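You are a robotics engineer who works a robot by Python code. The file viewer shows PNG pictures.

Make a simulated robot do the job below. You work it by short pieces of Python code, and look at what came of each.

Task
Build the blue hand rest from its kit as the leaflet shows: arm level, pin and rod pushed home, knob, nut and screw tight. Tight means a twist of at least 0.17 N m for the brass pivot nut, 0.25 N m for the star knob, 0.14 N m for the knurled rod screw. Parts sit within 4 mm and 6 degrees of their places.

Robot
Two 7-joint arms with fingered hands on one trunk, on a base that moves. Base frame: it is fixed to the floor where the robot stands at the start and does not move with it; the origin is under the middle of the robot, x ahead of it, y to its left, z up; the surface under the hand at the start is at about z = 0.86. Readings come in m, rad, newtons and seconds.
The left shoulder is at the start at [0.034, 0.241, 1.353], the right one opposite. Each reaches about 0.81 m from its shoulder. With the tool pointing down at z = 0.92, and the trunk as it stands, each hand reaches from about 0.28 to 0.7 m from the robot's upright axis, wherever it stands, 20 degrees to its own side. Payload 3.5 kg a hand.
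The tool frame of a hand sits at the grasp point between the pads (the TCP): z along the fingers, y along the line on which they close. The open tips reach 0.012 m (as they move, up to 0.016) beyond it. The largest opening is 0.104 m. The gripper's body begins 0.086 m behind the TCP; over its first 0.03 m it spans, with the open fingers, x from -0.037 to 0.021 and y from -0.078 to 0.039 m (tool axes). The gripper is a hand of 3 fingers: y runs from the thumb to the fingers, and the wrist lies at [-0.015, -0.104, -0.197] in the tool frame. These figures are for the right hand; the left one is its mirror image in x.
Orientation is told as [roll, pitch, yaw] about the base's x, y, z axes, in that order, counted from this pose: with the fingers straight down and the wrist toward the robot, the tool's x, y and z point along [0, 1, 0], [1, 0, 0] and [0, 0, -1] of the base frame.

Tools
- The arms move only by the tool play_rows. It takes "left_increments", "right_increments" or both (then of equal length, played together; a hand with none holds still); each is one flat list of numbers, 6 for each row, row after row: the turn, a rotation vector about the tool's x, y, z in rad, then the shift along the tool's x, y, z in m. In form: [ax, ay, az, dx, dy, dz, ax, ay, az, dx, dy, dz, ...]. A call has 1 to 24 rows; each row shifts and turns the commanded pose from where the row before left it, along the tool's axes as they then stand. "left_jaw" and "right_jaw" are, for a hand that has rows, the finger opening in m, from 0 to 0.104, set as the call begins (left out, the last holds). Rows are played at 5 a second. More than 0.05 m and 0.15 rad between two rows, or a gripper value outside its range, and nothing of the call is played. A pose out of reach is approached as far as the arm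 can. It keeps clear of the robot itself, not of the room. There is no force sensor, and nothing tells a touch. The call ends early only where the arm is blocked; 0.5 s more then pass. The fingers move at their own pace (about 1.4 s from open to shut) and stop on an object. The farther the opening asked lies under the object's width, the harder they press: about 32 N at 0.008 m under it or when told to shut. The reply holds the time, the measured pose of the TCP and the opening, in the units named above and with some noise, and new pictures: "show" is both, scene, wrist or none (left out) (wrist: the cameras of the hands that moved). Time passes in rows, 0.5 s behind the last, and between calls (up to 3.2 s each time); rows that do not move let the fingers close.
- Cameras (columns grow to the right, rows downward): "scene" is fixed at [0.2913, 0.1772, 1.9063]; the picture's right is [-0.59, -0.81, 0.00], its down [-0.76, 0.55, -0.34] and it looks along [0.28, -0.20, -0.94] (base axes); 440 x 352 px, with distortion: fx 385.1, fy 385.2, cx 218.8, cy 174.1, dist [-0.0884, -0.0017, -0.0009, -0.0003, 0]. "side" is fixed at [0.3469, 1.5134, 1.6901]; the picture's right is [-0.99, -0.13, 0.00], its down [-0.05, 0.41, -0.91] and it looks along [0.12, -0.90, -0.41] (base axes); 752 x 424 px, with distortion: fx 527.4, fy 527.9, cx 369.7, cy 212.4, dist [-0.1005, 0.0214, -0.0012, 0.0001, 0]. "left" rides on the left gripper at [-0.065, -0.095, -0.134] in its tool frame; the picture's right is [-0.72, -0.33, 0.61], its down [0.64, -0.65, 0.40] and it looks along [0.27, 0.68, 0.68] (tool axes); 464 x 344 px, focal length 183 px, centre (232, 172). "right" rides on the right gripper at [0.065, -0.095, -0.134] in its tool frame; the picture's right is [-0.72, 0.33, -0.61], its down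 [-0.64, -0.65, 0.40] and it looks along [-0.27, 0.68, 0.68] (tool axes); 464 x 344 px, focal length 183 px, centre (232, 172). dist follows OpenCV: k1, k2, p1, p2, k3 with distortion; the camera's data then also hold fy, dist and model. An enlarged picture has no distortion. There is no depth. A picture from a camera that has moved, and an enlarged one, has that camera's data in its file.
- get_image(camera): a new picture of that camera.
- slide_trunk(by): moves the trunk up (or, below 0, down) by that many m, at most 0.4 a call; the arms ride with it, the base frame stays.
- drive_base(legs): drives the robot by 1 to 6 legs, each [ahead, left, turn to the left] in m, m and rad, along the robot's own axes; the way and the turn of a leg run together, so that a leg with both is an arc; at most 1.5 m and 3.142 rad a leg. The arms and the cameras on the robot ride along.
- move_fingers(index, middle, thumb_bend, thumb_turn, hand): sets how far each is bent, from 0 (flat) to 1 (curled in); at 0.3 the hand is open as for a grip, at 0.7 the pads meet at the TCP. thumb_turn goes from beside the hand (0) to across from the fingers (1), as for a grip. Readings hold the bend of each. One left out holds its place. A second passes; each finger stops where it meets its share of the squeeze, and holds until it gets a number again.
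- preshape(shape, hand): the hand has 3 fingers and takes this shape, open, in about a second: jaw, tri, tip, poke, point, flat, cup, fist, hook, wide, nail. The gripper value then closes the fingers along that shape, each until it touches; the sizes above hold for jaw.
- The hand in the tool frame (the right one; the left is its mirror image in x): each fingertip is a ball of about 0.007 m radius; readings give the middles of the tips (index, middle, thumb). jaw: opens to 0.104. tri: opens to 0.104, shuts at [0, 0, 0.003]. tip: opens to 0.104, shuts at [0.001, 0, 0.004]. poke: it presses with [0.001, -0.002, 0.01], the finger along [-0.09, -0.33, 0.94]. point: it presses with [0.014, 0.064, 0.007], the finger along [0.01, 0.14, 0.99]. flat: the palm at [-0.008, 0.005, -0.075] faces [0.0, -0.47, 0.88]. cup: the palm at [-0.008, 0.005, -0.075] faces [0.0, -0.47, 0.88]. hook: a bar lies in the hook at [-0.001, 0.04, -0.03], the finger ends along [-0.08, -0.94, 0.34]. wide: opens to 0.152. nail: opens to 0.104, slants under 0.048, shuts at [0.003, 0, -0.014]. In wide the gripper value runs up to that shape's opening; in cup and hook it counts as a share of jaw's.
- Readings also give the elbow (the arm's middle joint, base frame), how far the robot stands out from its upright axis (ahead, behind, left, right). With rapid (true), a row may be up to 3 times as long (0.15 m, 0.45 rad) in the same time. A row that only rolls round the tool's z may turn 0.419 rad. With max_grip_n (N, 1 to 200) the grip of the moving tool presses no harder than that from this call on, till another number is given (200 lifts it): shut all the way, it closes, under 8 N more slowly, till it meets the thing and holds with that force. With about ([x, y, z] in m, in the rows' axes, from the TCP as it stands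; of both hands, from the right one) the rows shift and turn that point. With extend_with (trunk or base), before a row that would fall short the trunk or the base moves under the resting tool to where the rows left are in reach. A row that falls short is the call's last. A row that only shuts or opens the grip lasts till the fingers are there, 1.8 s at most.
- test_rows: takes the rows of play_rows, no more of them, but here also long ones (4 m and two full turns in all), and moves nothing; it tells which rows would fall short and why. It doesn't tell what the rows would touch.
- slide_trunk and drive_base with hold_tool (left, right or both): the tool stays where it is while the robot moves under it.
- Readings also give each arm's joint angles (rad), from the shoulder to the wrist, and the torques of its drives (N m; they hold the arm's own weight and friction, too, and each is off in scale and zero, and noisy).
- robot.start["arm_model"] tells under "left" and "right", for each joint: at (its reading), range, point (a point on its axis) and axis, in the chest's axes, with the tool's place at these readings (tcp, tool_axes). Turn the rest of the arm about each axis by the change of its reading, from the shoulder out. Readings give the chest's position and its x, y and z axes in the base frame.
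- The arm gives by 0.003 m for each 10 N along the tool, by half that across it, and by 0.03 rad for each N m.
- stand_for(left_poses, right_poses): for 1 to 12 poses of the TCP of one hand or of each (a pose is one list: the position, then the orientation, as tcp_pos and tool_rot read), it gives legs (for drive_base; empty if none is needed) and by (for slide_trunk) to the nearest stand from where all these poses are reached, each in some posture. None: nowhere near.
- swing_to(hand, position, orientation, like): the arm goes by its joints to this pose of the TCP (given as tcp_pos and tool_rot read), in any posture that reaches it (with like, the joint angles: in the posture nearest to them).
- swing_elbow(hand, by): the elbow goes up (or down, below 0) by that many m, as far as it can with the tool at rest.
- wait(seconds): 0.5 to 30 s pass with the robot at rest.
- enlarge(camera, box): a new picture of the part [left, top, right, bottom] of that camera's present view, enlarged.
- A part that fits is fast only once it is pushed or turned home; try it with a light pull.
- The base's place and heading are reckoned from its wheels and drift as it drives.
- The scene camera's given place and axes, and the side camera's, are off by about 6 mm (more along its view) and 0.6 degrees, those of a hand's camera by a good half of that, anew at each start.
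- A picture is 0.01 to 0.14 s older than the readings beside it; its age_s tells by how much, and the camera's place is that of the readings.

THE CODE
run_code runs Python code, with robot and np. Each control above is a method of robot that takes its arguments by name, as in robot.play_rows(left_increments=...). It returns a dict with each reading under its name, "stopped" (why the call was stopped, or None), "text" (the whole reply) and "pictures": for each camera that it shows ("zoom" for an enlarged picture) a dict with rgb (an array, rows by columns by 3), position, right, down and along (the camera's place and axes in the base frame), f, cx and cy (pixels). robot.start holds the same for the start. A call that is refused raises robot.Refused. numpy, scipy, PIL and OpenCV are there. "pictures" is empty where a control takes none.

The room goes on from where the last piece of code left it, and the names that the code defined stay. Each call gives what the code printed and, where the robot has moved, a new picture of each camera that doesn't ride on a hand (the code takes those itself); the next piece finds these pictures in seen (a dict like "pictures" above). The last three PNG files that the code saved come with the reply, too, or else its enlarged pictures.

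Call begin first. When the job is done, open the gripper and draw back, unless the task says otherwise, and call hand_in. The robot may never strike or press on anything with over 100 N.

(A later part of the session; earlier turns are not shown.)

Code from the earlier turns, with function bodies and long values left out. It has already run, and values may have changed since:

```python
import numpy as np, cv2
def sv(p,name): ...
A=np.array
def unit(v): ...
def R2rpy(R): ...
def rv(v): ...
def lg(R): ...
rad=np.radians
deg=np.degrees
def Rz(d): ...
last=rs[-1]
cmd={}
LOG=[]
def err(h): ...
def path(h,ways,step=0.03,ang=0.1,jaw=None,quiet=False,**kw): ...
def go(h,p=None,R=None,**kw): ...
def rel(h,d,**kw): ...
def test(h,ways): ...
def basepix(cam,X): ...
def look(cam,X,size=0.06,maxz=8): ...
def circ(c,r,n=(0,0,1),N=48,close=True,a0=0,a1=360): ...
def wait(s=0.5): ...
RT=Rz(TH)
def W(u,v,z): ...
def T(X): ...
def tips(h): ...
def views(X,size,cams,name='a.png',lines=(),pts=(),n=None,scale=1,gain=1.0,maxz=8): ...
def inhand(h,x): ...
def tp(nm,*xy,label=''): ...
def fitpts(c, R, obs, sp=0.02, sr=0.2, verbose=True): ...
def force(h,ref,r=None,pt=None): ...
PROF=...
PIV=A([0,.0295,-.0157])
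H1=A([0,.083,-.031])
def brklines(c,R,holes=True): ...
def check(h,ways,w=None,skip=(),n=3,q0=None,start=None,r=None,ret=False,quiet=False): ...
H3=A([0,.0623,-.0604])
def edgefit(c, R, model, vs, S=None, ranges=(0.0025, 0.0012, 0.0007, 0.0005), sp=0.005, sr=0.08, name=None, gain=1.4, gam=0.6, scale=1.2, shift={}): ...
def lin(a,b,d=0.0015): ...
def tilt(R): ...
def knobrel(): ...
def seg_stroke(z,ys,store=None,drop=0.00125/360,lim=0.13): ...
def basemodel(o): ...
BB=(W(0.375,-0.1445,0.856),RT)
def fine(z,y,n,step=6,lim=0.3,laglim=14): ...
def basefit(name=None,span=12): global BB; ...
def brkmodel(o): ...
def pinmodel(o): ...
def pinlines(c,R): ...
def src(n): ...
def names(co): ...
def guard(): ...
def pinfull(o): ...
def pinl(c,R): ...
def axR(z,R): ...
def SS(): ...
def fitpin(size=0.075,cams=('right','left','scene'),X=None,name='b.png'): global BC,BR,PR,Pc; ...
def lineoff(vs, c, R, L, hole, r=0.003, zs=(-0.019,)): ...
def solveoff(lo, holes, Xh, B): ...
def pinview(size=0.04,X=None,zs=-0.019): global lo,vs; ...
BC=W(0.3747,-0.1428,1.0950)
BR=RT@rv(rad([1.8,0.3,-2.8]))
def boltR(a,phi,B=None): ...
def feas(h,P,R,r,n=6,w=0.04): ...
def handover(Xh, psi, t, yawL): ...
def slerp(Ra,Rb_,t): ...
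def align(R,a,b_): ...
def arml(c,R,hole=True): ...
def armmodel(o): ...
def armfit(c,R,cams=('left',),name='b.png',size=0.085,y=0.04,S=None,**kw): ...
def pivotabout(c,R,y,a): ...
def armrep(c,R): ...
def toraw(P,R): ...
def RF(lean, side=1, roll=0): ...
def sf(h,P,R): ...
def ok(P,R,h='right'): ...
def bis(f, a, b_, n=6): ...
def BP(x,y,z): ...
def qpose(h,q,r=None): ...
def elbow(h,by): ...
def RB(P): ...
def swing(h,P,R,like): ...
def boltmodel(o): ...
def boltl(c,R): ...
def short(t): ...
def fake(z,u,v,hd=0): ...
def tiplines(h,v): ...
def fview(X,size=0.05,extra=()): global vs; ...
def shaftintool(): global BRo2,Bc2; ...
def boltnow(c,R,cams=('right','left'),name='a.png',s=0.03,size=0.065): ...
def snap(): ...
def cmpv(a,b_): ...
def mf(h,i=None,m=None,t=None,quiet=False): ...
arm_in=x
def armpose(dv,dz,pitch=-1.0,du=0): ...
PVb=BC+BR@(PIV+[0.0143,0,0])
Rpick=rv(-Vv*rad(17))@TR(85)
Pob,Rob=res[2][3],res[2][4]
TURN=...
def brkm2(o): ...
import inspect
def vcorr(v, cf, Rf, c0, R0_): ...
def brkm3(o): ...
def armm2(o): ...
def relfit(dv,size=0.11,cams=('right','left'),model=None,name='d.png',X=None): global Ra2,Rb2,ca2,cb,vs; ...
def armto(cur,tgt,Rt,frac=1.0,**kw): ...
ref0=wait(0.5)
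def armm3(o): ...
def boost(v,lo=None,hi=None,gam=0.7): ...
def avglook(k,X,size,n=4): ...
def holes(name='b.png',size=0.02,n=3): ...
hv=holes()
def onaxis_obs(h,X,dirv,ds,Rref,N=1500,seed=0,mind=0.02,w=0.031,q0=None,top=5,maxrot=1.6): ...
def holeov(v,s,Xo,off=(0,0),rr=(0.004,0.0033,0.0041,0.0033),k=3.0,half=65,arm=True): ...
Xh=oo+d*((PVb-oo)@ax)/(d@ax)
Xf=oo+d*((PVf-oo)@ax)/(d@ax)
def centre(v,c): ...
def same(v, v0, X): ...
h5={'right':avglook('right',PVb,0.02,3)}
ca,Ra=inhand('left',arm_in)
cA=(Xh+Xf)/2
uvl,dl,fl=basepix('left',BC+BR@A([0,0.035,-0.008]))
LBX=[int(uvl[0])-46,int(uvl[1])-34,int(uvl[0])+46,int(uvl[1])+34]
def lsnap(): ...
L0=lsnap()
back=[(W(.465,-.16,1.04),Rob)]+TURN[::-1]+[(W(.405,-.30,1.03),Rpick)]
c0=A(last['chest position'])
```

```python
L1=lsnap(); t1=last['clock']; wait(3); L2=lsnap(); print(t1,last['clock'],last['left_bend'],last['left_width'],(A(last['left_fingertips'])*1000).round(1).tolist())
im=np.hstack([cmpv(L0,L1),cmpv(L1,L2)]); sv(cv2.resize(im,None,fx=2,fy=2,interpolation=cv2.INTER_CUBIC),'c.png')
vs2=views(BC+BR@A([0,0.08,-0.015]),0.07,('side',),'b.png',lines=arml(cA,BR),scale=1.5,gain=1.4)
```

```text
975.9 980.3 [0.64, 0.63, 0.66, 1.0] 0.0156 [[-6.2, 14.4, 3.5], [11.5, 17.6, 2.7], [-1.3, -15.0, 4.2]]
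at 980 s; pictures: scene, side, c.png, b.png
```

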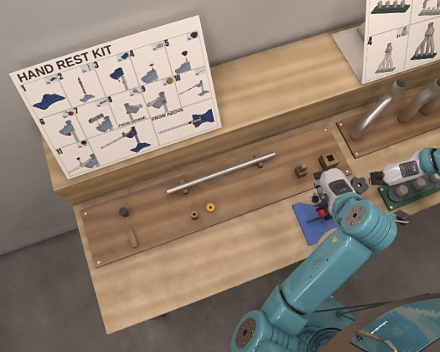

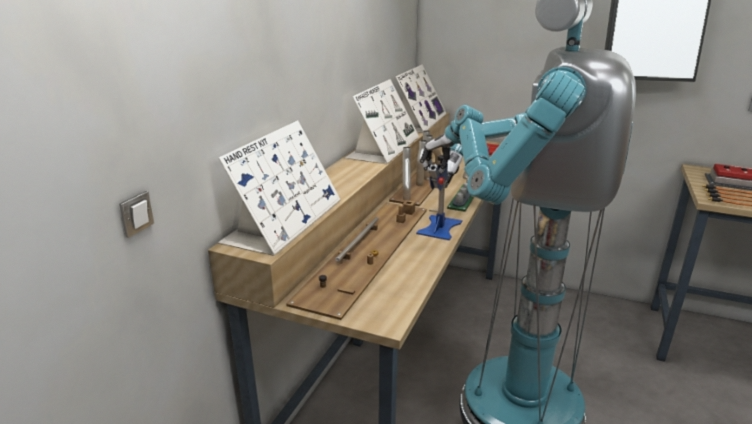

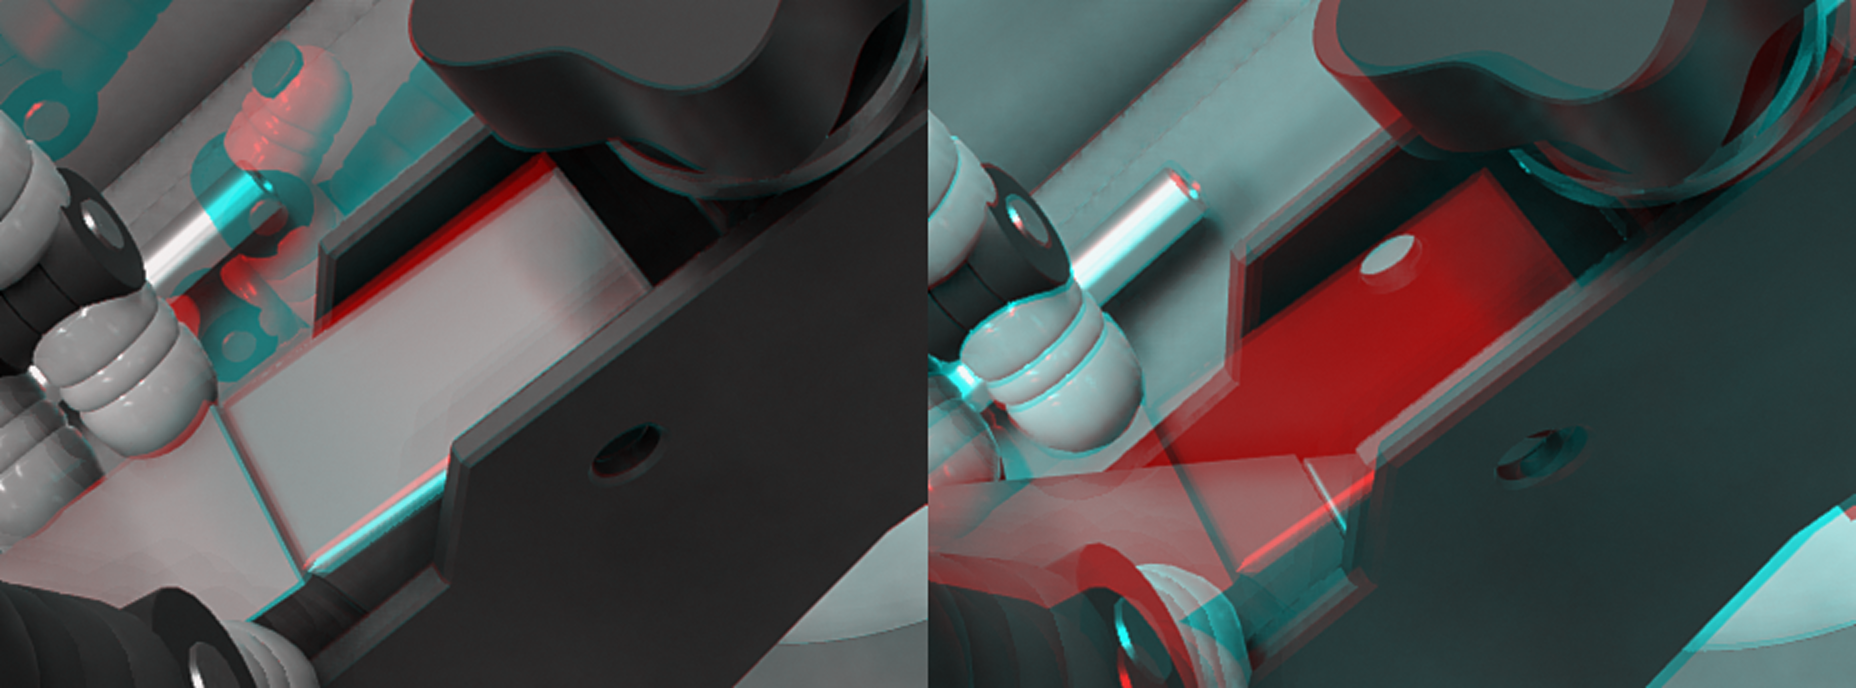

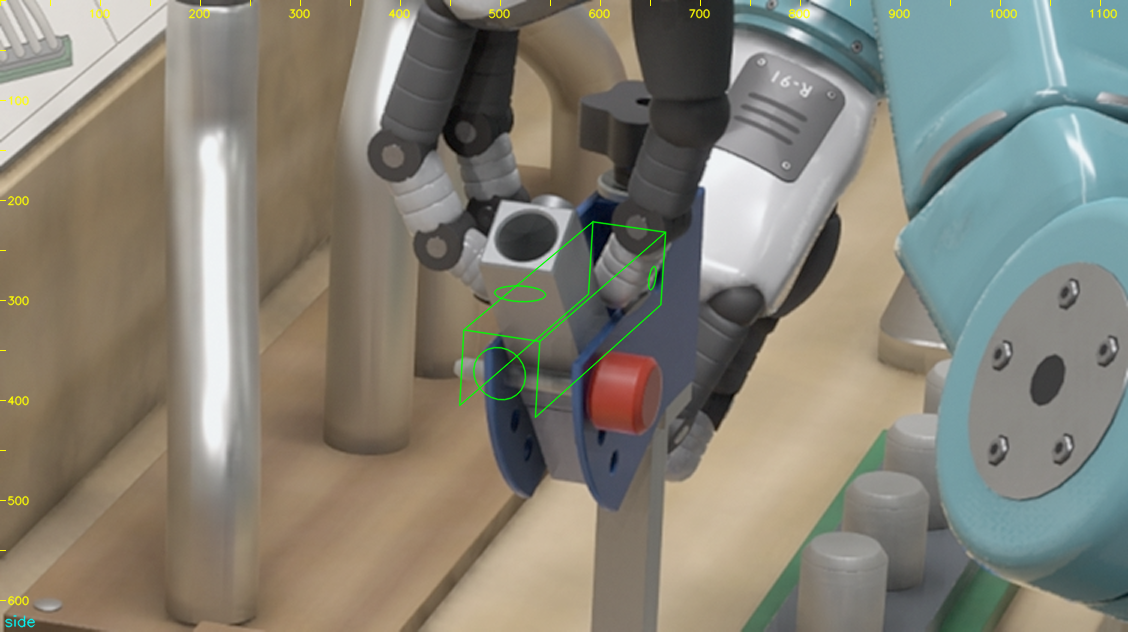

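```python
X=BC+BR@A([0,0.07,-0.03])
vs=views(X,0.16,('left','side'),'a.png',scale=1.5,gain=1.5)
vs2=views(X,0.16,('right','scene'),'b.png',scale=2,gain=1.5)
print(last['clock'])
```

```text
980.3
at 980 s; pictures: a.png, b.png
```

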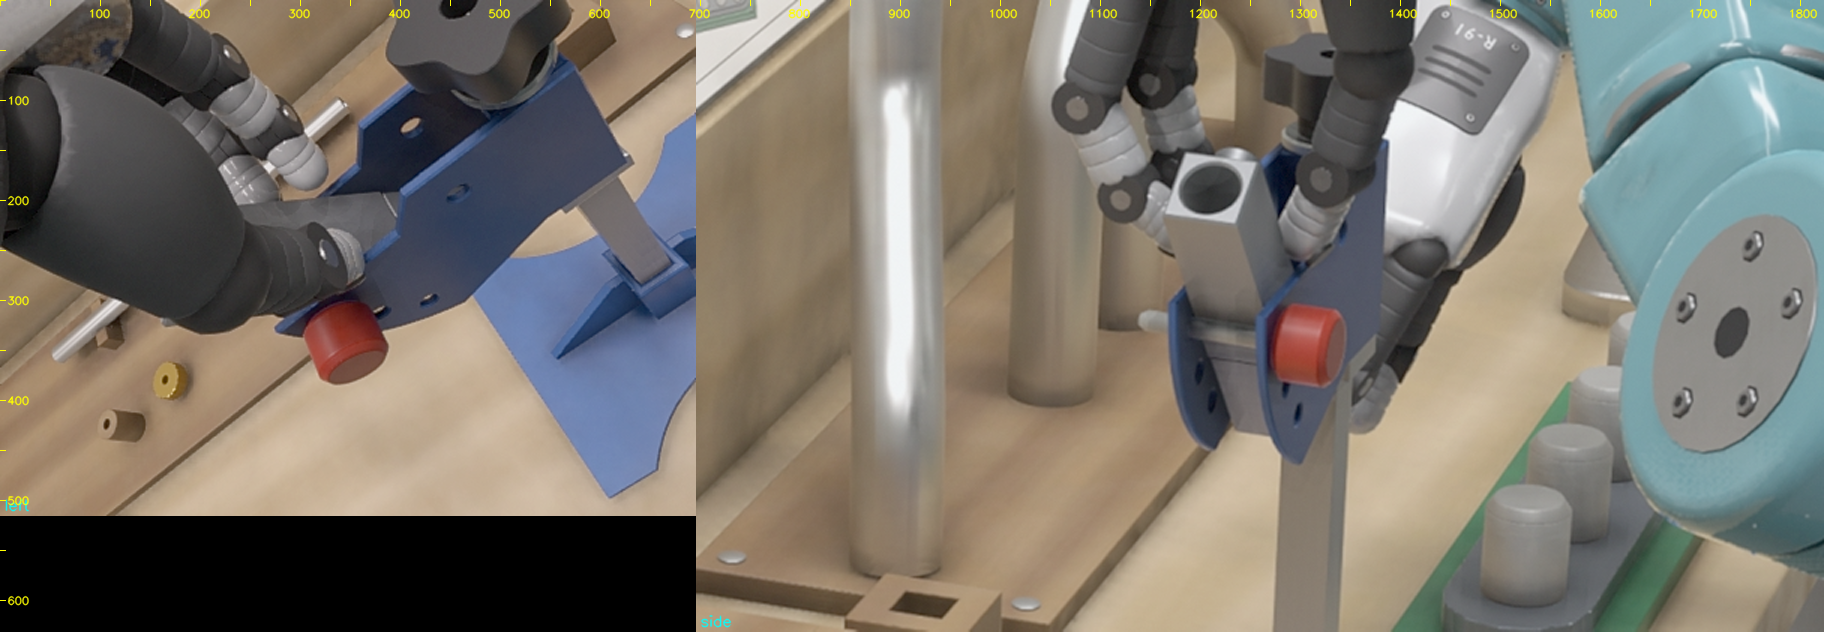

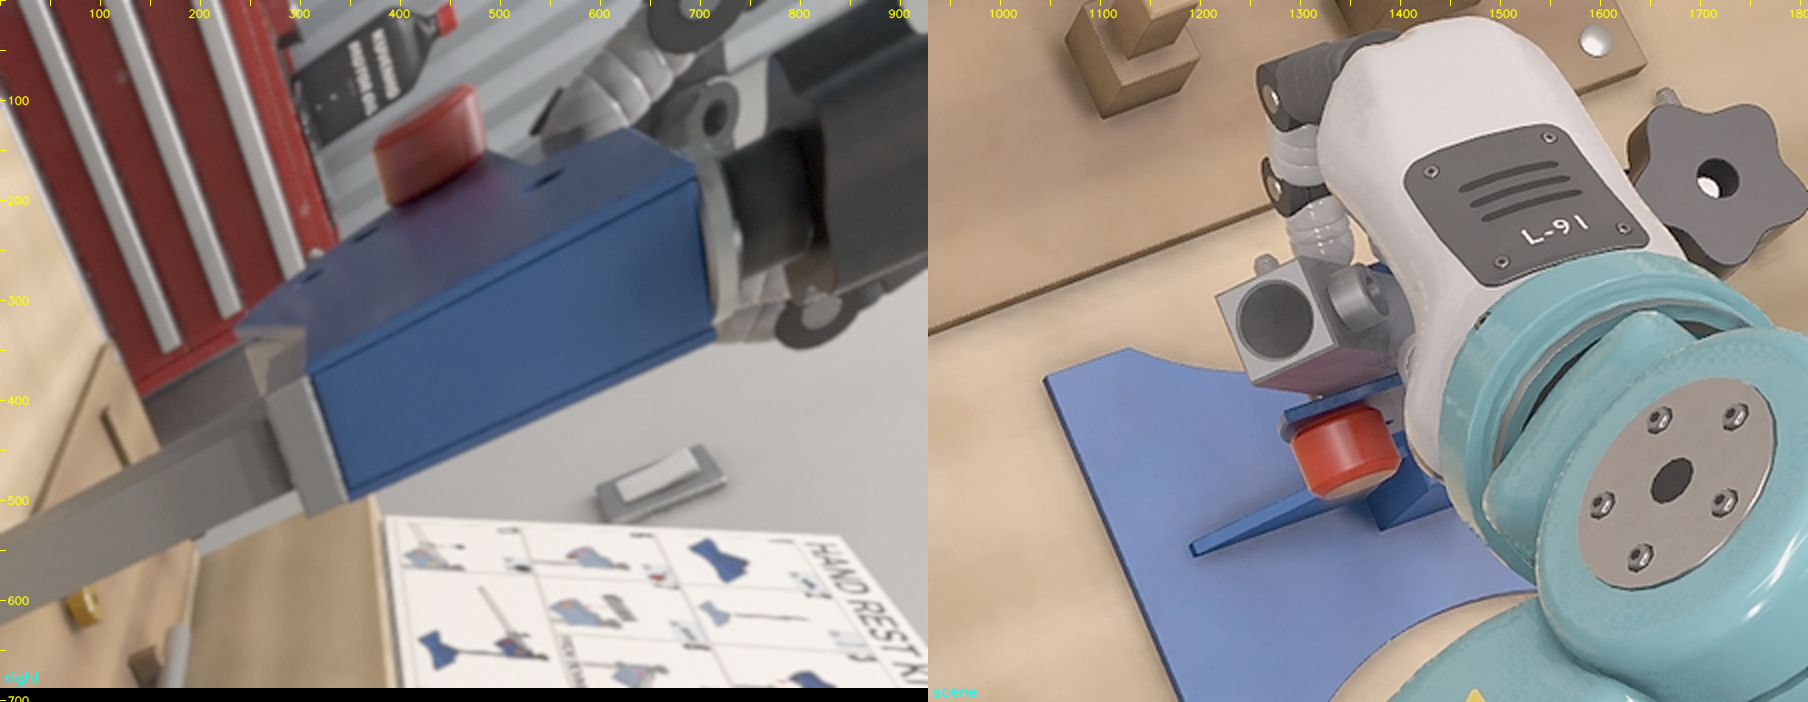

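```python
print('force',force('left',ref0).round(1))
tp_=[BR.T@(t-BC) for t in tips('left')]; print('tips in bracket',(A(tp_)*1000).round(1))
vs=views(BC+BR@A([0,0.08,-0.015]),0.11,('scene','side'),'a.png',lines=brklines(BC,BR),scale=1.6,gain=1.5)
def armon(th,s,du=0):
    # arm leaning on the pin: pitch th, the pin touches at y=s
    R=BR@rv([rad(th),0,0]); return BC+BR@(H1+[du,0,0])+R@A([0,-s,0.014]),R
c_,R_=armon(55,0.052)
vv=views(BC+BR@A([0,0.07,-0.02]),0.12,('left','side'),'b.png',lines=arml(c_,R_)+brklines(BC,BR),scale=1.55,gain=1.5)
```

```text
force [ 1.8  2.7 -3.1]
tips in bracket [[ 17.4  61.4  -3.6]
 [ 21.   79.1  -4.4]
 [-11.9  66.9  -5.3]]
at 980 s; pictures: a.png, b.png
```

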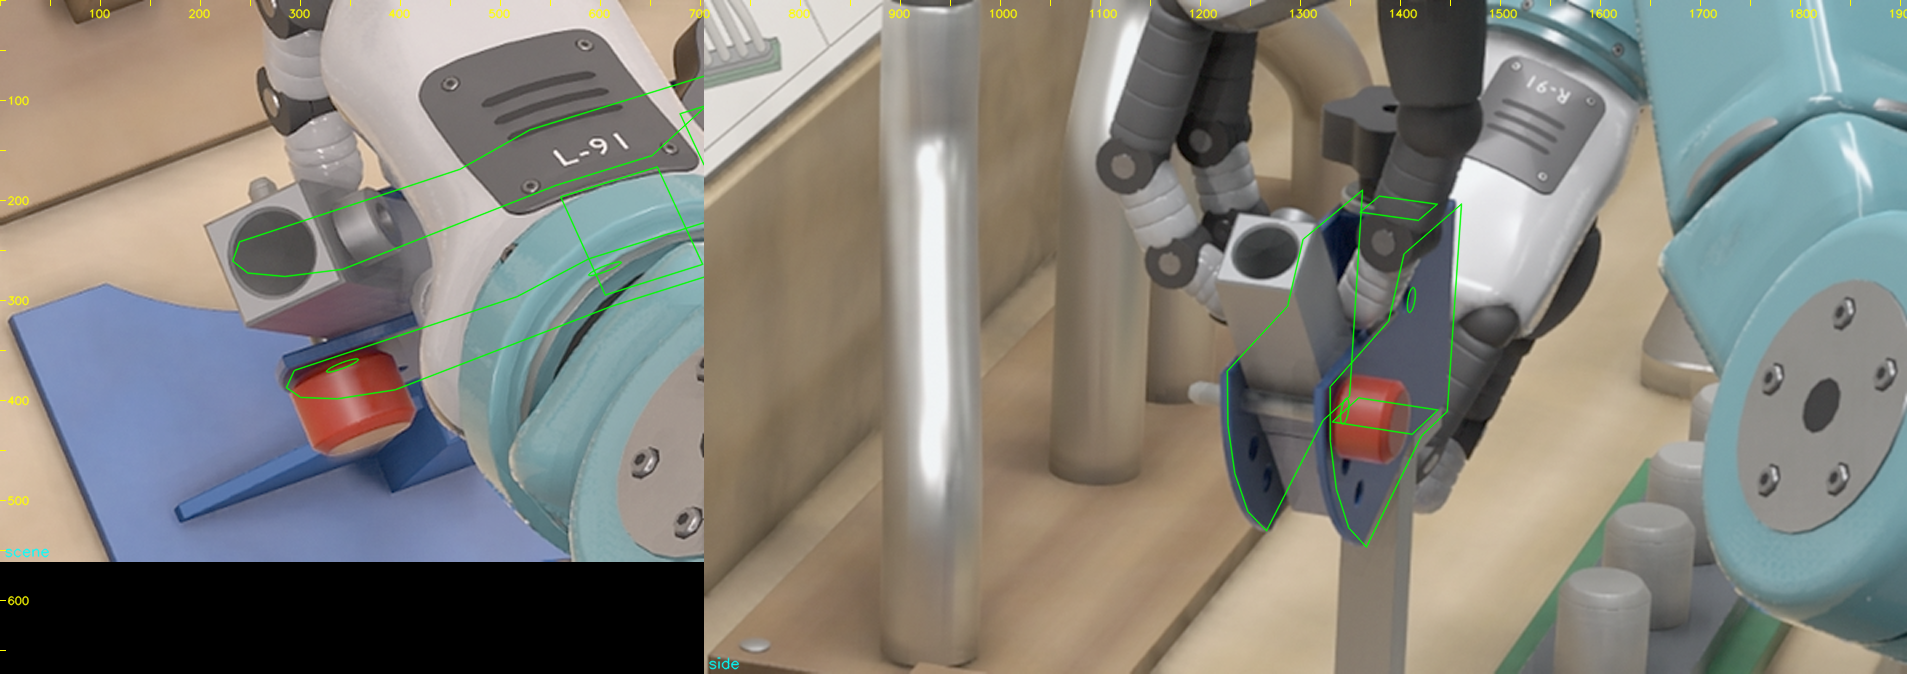

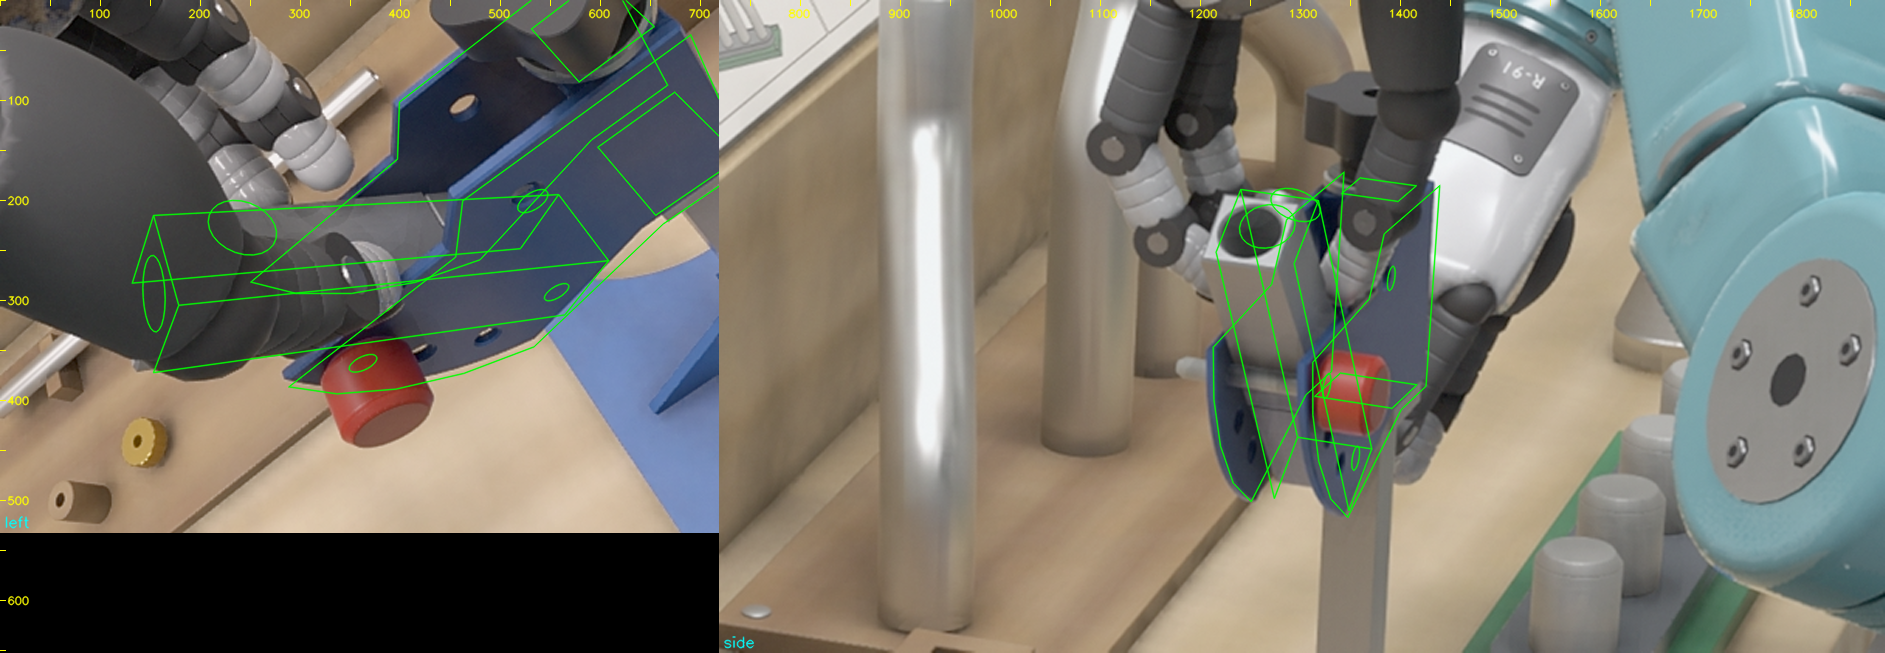

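```python
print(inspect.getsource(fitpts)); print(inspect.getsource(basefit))
print(type(LOG),len(LOG),type(LOG[-1]))
for r in LOG[-75::4]:
    try: print(r['clock'],(A(r['left_fingertips'])*1000).round(1).tolist(),r['left_bend'])
    except Exception as e: print(e); break
h=0.011
for nm,a,b in (('rear-bottom',(205,226),(1217,277)),('rear-top',(286,187),(1235,214)),('front-top',(331,289),(1309,221)),('front-bottom',(247,327),(1290,289))):
    X=tp('a',a,b,label=nm); print((BR.T@(X-BC)*1000).round(1))
```

```text
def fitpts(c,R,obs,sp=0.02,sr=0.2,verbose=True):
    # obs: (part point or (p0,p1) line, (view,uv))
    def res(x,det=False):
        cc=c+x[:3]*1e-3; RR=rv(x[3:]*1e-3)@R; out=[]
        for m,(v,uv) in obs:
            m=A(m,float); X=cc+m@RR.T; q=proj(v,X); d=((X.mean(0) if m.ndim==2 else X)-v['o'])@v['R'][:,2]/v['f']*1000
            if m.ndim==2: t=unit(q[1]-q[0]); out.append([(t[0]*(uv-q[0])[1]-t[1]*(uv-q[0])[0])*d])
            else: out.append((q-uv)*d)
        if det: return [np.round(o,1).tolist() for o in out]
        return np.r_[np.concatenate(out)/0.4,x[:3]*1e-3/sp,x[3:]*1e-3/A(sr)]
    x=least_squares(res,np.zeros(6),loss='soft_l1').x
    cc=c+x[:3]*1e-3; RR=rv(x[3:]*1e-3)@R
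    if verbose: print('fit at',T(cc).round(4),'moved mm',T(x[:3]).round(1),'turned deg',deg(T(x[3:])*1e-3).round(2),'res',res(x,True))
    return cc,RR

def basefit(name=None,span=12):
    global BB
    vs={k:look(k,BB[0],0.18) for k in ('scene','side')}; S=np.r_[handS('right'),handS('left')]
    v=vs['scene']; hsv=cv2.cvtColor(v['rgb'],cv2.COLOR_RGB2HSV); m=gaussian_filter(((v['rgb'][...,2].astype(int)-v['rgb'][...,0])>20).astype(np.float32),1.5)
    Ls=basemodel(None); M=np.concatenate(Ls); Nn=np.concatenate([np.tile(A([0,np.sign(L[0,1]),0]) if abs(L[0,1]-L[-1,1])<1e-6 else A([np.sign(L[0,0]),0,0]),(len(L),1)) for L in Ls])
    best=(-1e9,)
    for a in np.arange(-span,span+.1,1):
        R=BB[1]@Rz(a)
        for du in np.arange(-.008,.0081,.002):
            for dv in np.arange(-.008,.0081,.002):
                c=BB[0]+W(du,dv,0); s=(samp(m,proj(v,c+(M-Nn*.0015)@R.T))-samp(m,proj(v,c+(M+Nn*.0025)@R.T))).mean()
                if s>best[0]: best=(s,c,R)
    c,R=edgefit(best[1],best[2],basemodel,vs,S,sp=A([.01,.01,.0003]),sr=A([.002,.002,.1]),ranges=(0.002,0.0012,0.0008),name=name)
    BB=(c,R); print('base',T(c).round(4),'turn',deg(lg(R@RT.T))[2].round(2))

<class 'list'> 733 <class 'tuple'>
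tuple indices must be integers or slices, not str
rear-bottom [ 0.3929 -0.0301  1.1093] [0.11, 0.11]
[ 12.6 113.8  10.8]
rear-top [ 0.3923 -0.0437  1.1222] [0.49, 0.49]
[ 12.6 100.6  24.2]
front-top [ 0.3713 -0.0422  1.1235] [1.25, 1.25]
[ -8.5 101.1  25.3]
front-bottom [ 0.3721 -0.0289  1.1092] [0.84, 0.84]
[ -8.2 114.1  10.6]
at 980 s; pictures: none, as the robot has not moved
```

```python
print([type(x) for x in LOG[-1]]); 
for e in LOG[-70::3]:
    r=[x for x in e if isinstance(x,dict)]
    if r: r=r[0]; print(r.get('clock'),(A(r['left_fingertips'])*1000).round(1).tolist(),r.get('left_bend'),r.get('left_width'))
    else: print(str(e)[:200]); break
BB_old=BB; print(T(BB[0]).round(4),deg(lg(BB[1]@RT.T)).round(2)); basefit('c.png',span=4)
```

```text
[<class 'dict'>, <class 'dict'>]
890.6 [[-5.4, 15.2, 3.5], [11.9, 14.1, 2.4], [-1.7, -18.1, 1.5]] [0.64, 0.65, 0.61, 1.0] 0.0178
896.4 [[-5.4, 15.2, 3.5], [11.9, 14.1, 2.4], [-1.7, -18.1, 1.5]] [0.64, 0.65, 0.61, 1.0] 0.0178
899.2 [[-5.6, 24.8, 4.2], [11.8, 25.5, 3.1], [0.8, -25.6, 2.1]] [0.56, 0.56, 0.55, 1.0] 0.0365
901.2 [[-5.6, 24.8, 4.2], [11.8, 25.5, 3.1], [0.8, -25.6, 2.1]] [0.56, 0.56, 0.55, 1.0] 0.0365
903.9 [[-5.6, 24.8, 4.2], [11.8, 25.5, 3.1], [0.8, -25.6, 2.1]] [0.56, 0.56, 0.55, 1.0] 0.0365
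905.6 [[-5.6, 24.8, 4.2], [11.8, 25.5, 3.1], [0.8, -25.6, 2.1]] [0.56, 0.56, 0.55, 1.0] 0.0365
909.1 [[-5.9, 15.9, 5.5], [11.8, 15.1, 4.2], [0.5, -18.0, 3.8]] [0.62, 0.63, 0.65, 1.0] 0.0199
916.2 [[-5.6, 12.3, 3.4], [11.3, 14.0, 5.3], [-0.5, -19.4, 4.3]] [0.65, 0.64, 0.66, 1.0] 0.0185
926.2 [[-5.6, 12.3, 3.4], [11.3, 14.0, 5.3], [-0.5, -19.4, 4.3]] [0.66, 0.64, 0.66, 1.0] 0.0186
937.7 [[-5.6, 12.3, 3.4], [11.3, 14.0, 5.3], [-0.5, -19.4, 4.3]] [0.66, 0.64, 0.66, 1.0] 0.0186
939.3 [[-5.6, 12.3, 3.4], [11.3, 14.0, 5.3], [-0.5, -19.4, 4.3]] [0.66, 0.64, 0.66, 1.0] 0.0186
941.0 [[-5.6, 12.3, 3.4], [11.3, 14.0, 5.3], [-0.5, -19.4, 4.3]] [0.66, 0.64, 0.66, 1.0] 0.0186
942.8 [[-5.6, 12.3, 3.4], [11.3, 14.0, 5.3], [-0.5, -19.4, 4.3]] [0.66, 0.64, 0.66, 1.0] 0.0186
945.1 [[-5.6, 12.3, 3.4], [11.3, 14.0, 5.3], [-0.5, -19.4, 4.3]] [0.66, 0.64, 0.66, 1.0] 0.0186
947.3 [[-5.6, 12.3, 3.4], [11.3, 14.0, 5.3], [-0.5, -19.4, 4.3]] [0.66, 0.64, 0.66, 1.0] 0.0186
950.0 [[-5.6, 12.3, 3.4], [11.3, 14.0, 5.3], [-0.5, -19.4, 4.3]] [0.66, 0.64, 0.66, 1.0] 0.0186
953.0 [[-5.6, 12.3, 3.4], [11.3, 14.0, 5.3], [-0.5, -19.4, 4.3]] [0.66, 0.64, 0.66, 1.0] 0.0189
955.7 [[-5.6, 12.3, 3.4], [11.3, 14.0, 5.3], [-0.5, -19.4, 4.3]] [0.66, 0.64, 0.66, 1.0] 0.0189
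957.1 [[-5.6, 12.3, 3.4], [11.3, 14.0, 5.3], [-0.5, -19.4, 4.3]] [0.66, 0.64, 0.66, 1.0] 0.0189
958.7 [[-5.6, 12.3, 3.4], [11.3, 14.0, 5.3], [-0.5, -19.4, 4.3]] [0.66, 0.64, 0.66, 1.0] 0.0189
960.2 [[-5.6, 12.3, 3.4], [11.3, 14.0, 5.3], [-0.5, -19.4, 4.3]] [0.66, 0.64, 0.66, 1.0] 0.0189
961.7 [[-5.6, 12.3, 3.4], [11.3, 14.0, 5.3], [-0.5, -19.4, 4.3]] [0.66, 0.64, 0.66, 1.0] 0.0189
973.2 [[-5.6, 12.3, 3.4], [11.3, 14.0, 5.3], [-0.5, -19.4, 4.3]] [0.66, 0.64, 0.66, 1.0] 0.0186
980.3 [[-6.2, 14.4, 3.5], [11.5, 17.6, 2.7], [-1.3, -15.0, 4.2]] [0.64, 0.63, 0.66, 1.0] 0.0156
[ 0.3741 -0.1436  0.8562] [-0.26  0.1  -0.93]
base [ 0.3742 -0.1432  0.8563] turn -1.71
at 980 s; pictures: c.png
```

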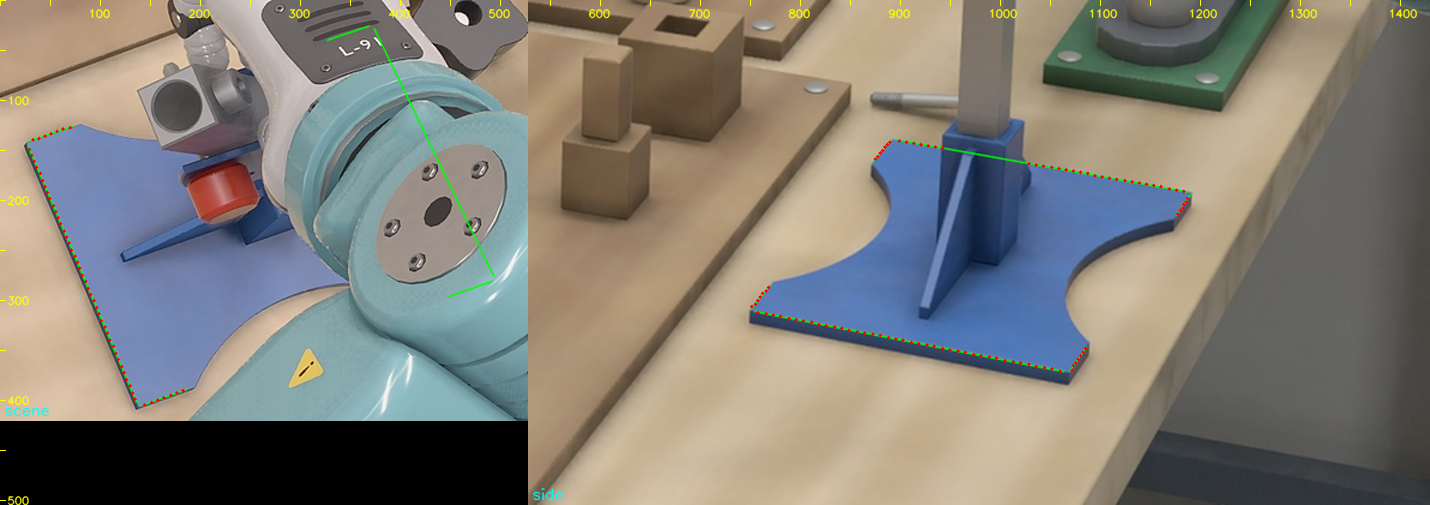

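```python
BC0,BR0=BC.copy(),BR.copy()
# bracket as it stands now: left + scene + side
def brkm4(o):
    L=[]; s=np.sign(o[0])
    for a,b_ in (((.012,0),(.039,0)),((.039,0),(.049,-.016)),((.049,-.016),(.062,-.017))):
        a=A(a);b_=A(b_);d=unit(b_-a)*0.0012; a=a+d;b_=b_-d
        for x in (s*.0143,s*.0115,-s*.0115,-s*.0143): L.append(lin((x,*a),(x,*b_),0.003))
    L.append(circ(PIV+[s*.0143,0,0],0.0039,(1,0,0),14)); L.append(circ(PIV+[-s*.0115,0,0],0.0036,(1,0,0),14)); L.append(circ(H3+[s*.0143,0,0],0.0039,(1,0,0),14))
    L.append(lin((s*.0143,*PROF[7]),(s*.0143,.015,-.0614),0.003)); L.append(lin((s*.0143,-.0115,-.004),(s*.0143,-.0115,-.056),0.003))
    return L
vl={'left':look('left',BC+BR@A([0,0.04,-0.02]),0.11)}
c1,R1=edgefit(BC+BR@A([0.001,0,0]),Rz(-0.8)@BR,brkm4,vl,SS(),ranges=(0.002,0.0012,0.0007),sp=A([.002,.002,.0004]),sr=A([.004,.004,.01]),name='c.png',scale=2)
print((BR.T@(c1-BC)*1000).round(1),deg(BR.T@lg(R1@BR.T)).round(2),'pin',(BR.T@(c1+R1@H1-BC)*1000).round(1))
PINc=BC+BR@(H1+[0.002,0,0.0005]); axn=(Rz(-0.8)@BR)[:,0]
def about(P,R,c,a,d): D=rv(a*rad(d)); return c+D@(P-c),D@R
ways=[about(*cmd['left'],PINc,axn,-d) for d in np.arange(6,55,6)]
print(test('left',ways)[:200]); check('left',ways,skip=('nose','pinhead','pintip','brk'),w=0.016)
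```

```text
[-0.1  0.8  3. ] [-2.26 -0.95 -1.05] pin [  1.9  82.4 -31.2]
every row is in reach
left fingertips at the last pose, as now bent (base frame): [[0.372, -0.156, 1.097], [0.379, -0.146, 1.083], [0.344, -0.144, 1.094]]
clear [(35, ('fingers', 'knobtop'), '1/9'), (50, ('fingers', 'posttop'), '1/9'), (66, ('fingers', 'post'), '1/9')] ik err 0.0 q [ 0.12  0.43 -0.56  1.95  0.77 -0.69  0.82]
at 980 s; pictures: scene, side, c.png
```

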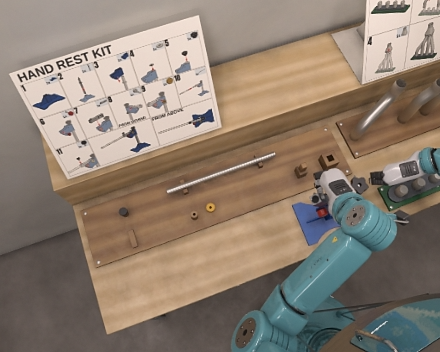

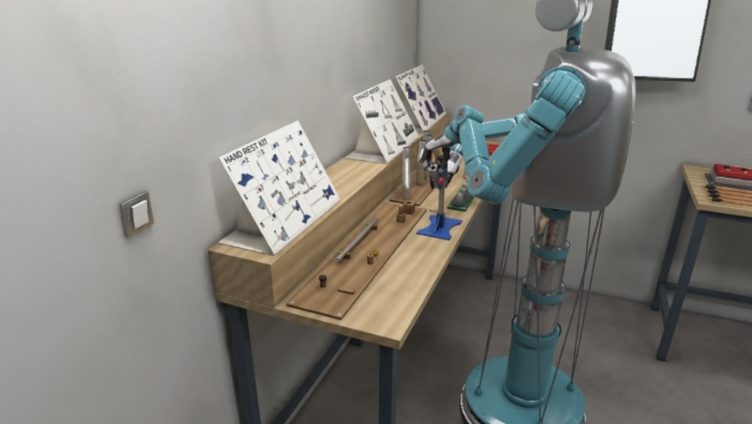

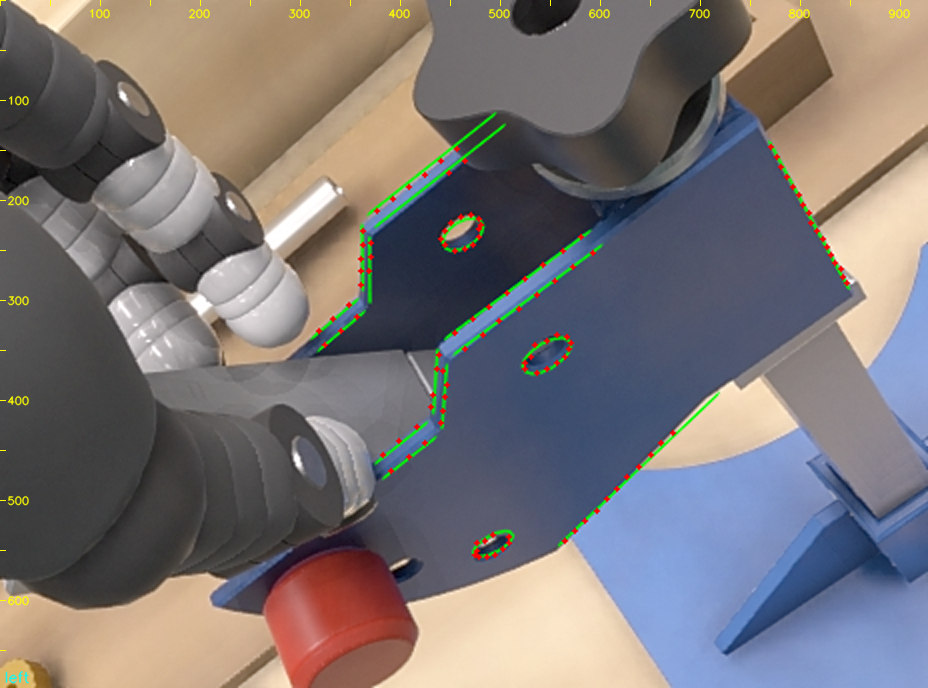

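```python
PINc=BC+BR@(H1+[0.002,-0.0003,0.0]); Lstart=cmd['left']; L3=lsnap()
def lrot(d0,d1,st=2.0):
    n=max(1,int(abs(d1-d0)/st+.5)); ways=[about(*Lstart,PINc,axn,-d) for d in np.linspace(d0,d1,n+1)[1:]]
    path('left',ways,quiet=True); print(last['clock'],'F',force('left',ref0).round(1),'w',last['left_width'],err('left')[0].round(1))
lrot(0,15,2.5)
BRn=Rz(-0.8)@BR; BCn=BC+BR@A([0.0008,0,0])
def armon(th,s):
    R=BRn@rv([rad(th),0,0]); return BCn+BRn@H1+R@A([0,-s,0.014]),R
def alook(th,s=0.0473):
    c_,R_=armon(th,s)
    views(BC+BR@A([0,0.08,-0.012]),0.10,('scene','side'),'a.png',lines=arml(c_,R_),scale=1.6,gain=1.5)
alook(33); sv(np.hstack([L3,lsnap(),cmpv(L3,lsnap())]),'c.png')
```

```text
981.9 F [ 0.5  1.7 -2.9] w 0.0159 [-1.3 -2.1  3.5]
at 982 s; pictures: scene, side, a.png, c.png
```

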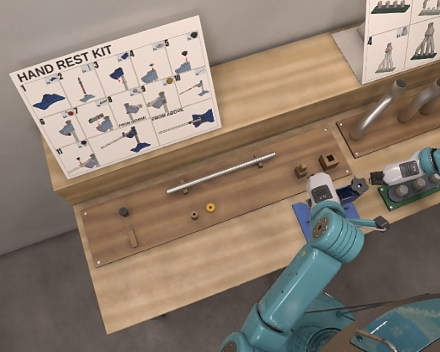

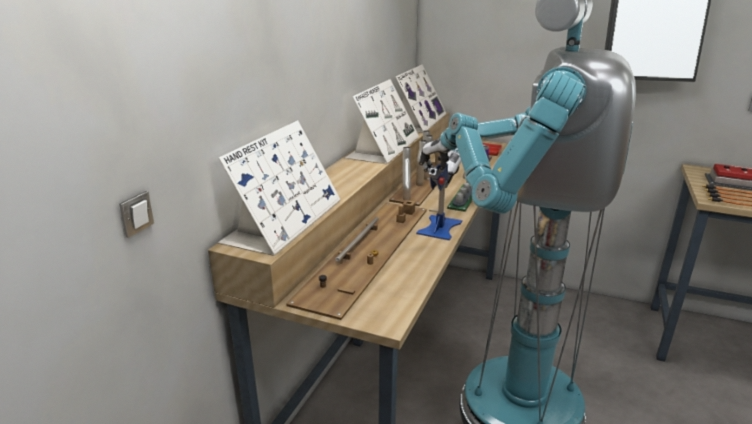

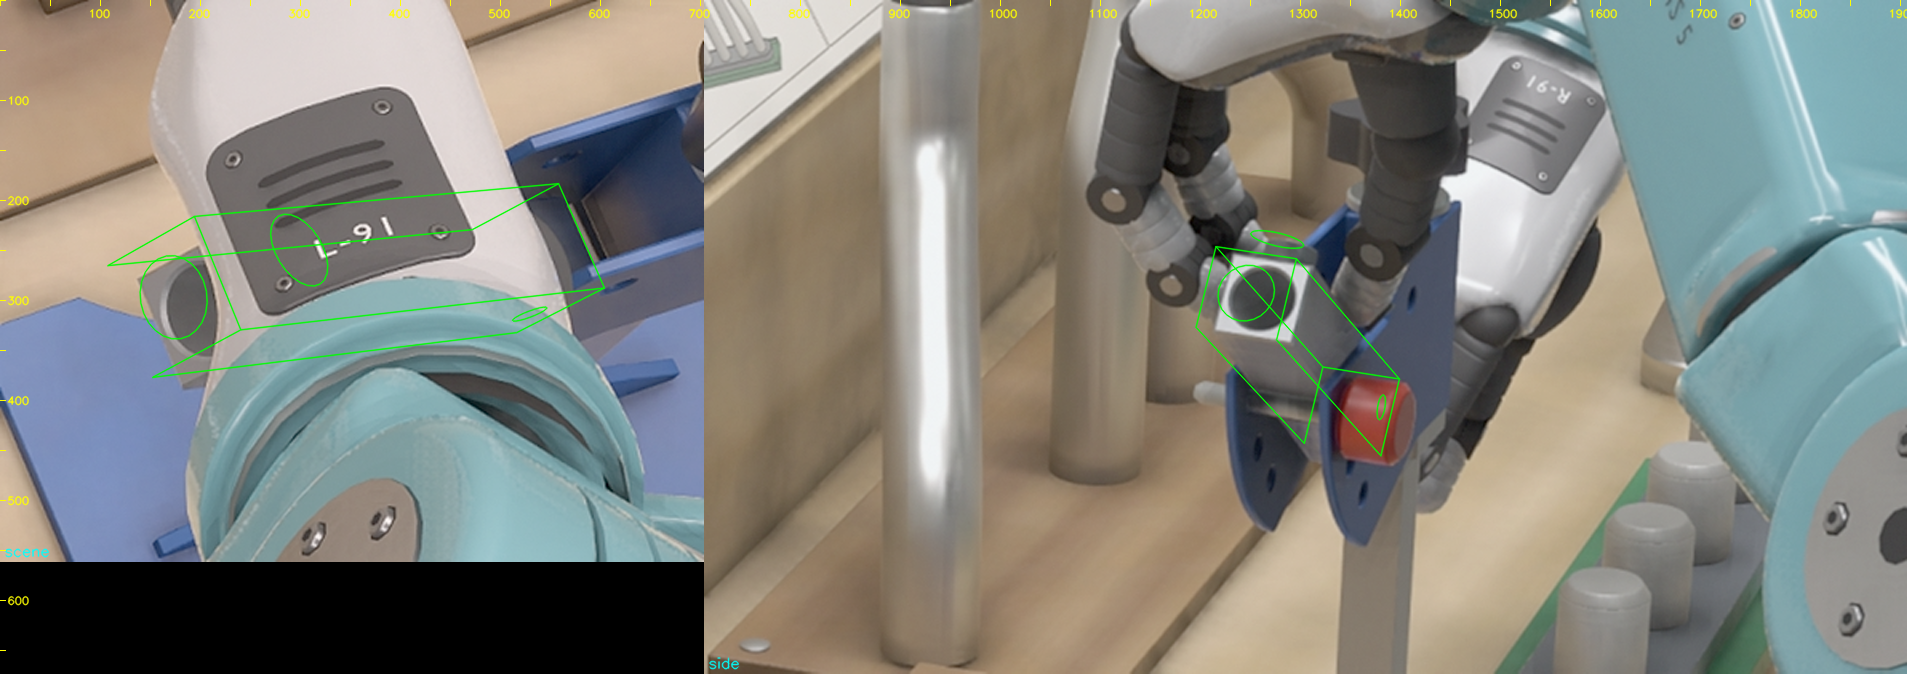

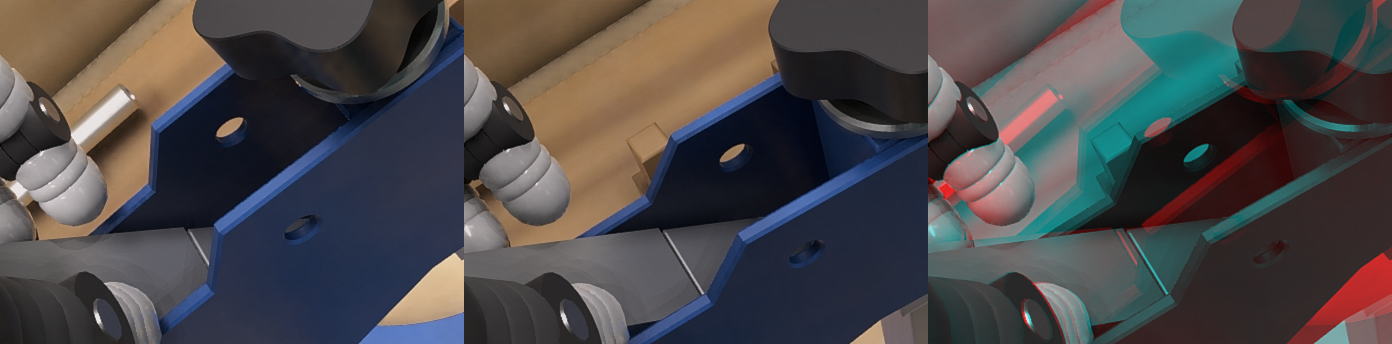

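```python
L4=lsnap(); lrot(15,35,2.0)
alook(13,0.049); L5=lsnap(); sv(np.hstack([L4,L5,cmpv(L4,L5)]),'c.png')
print('tips in bracket',(A([BR.T@(t-BC) for t in tips('left')])*1000).round(1).tolist())
```

```text
984.4 F [ 1.5  0.1 -5.3] w 0.0148 [-2.6 -1.1  3.7]
tips in bracket [[16.2, 80.0, 2.5], [17.9, 92.1, -8.4], [-12.9, 82.5, -1.0]]
at 984 s; pictures: scene, side, a.png, c.png
```

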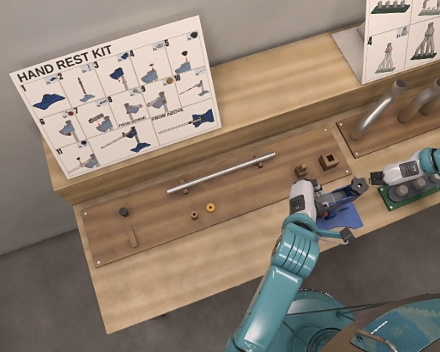

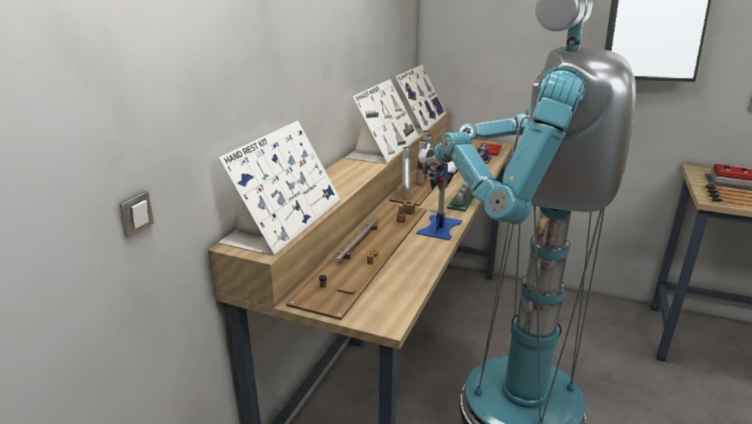

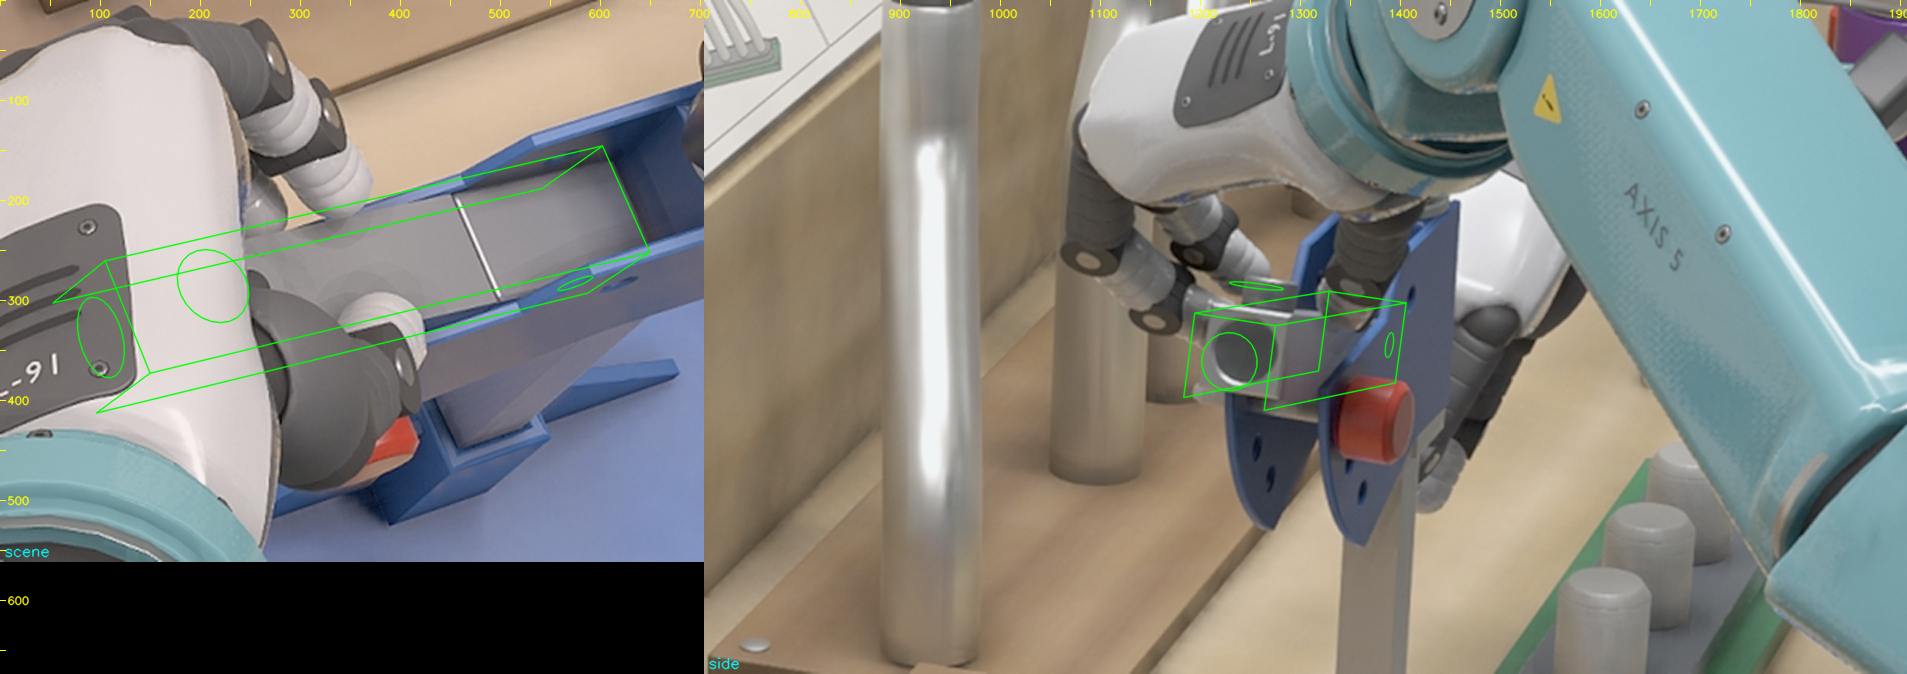

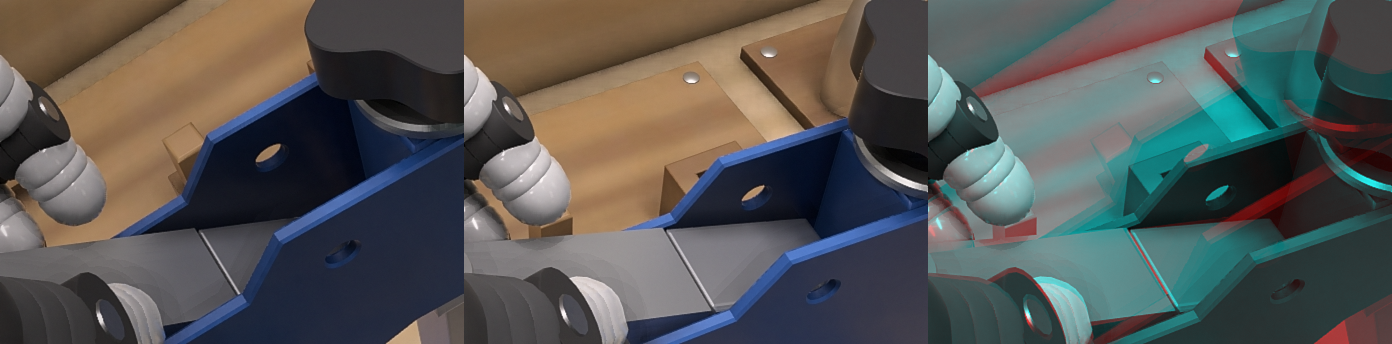

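```python
dL=BRn@A([0,0.96,0.276])*0.004
P1,R1=about(cmd['left'][0]+dL,cmd['left'][1],PINc,axn,-10)
path('left',[(cmd['left'][0]+(P1-cmd['left'][0])*t,slerp(cmd['left'][1],R1,t)) for t in np.linspace(0,1,7)[1:]],quiet=True)
print(last['clock'],'F',force('left',ref0).round(1),'w',last['left_width'],err('left')[0].round(1))
alook(6,0.047); L6=lsnap(); sv(np.hstack([L5,L6,cmpv(L5,L6)]),'c.png')
print('tips in bracket',(A([BR.T@(t-BC) for t in tips('left')])*1000).round(1).tolist())
```

```text
986.1 F [-3.3  3.6 -1. ] w 0.0151 [-1.6 -0.4  2. ]
tips in bracket [[16.5, 90.0, 1.6], [17.4, 100.7, -11.5], [-12.6, 91.9, -2.4]]
at 986 s; pictures: scene, side, a.png, c.png
```

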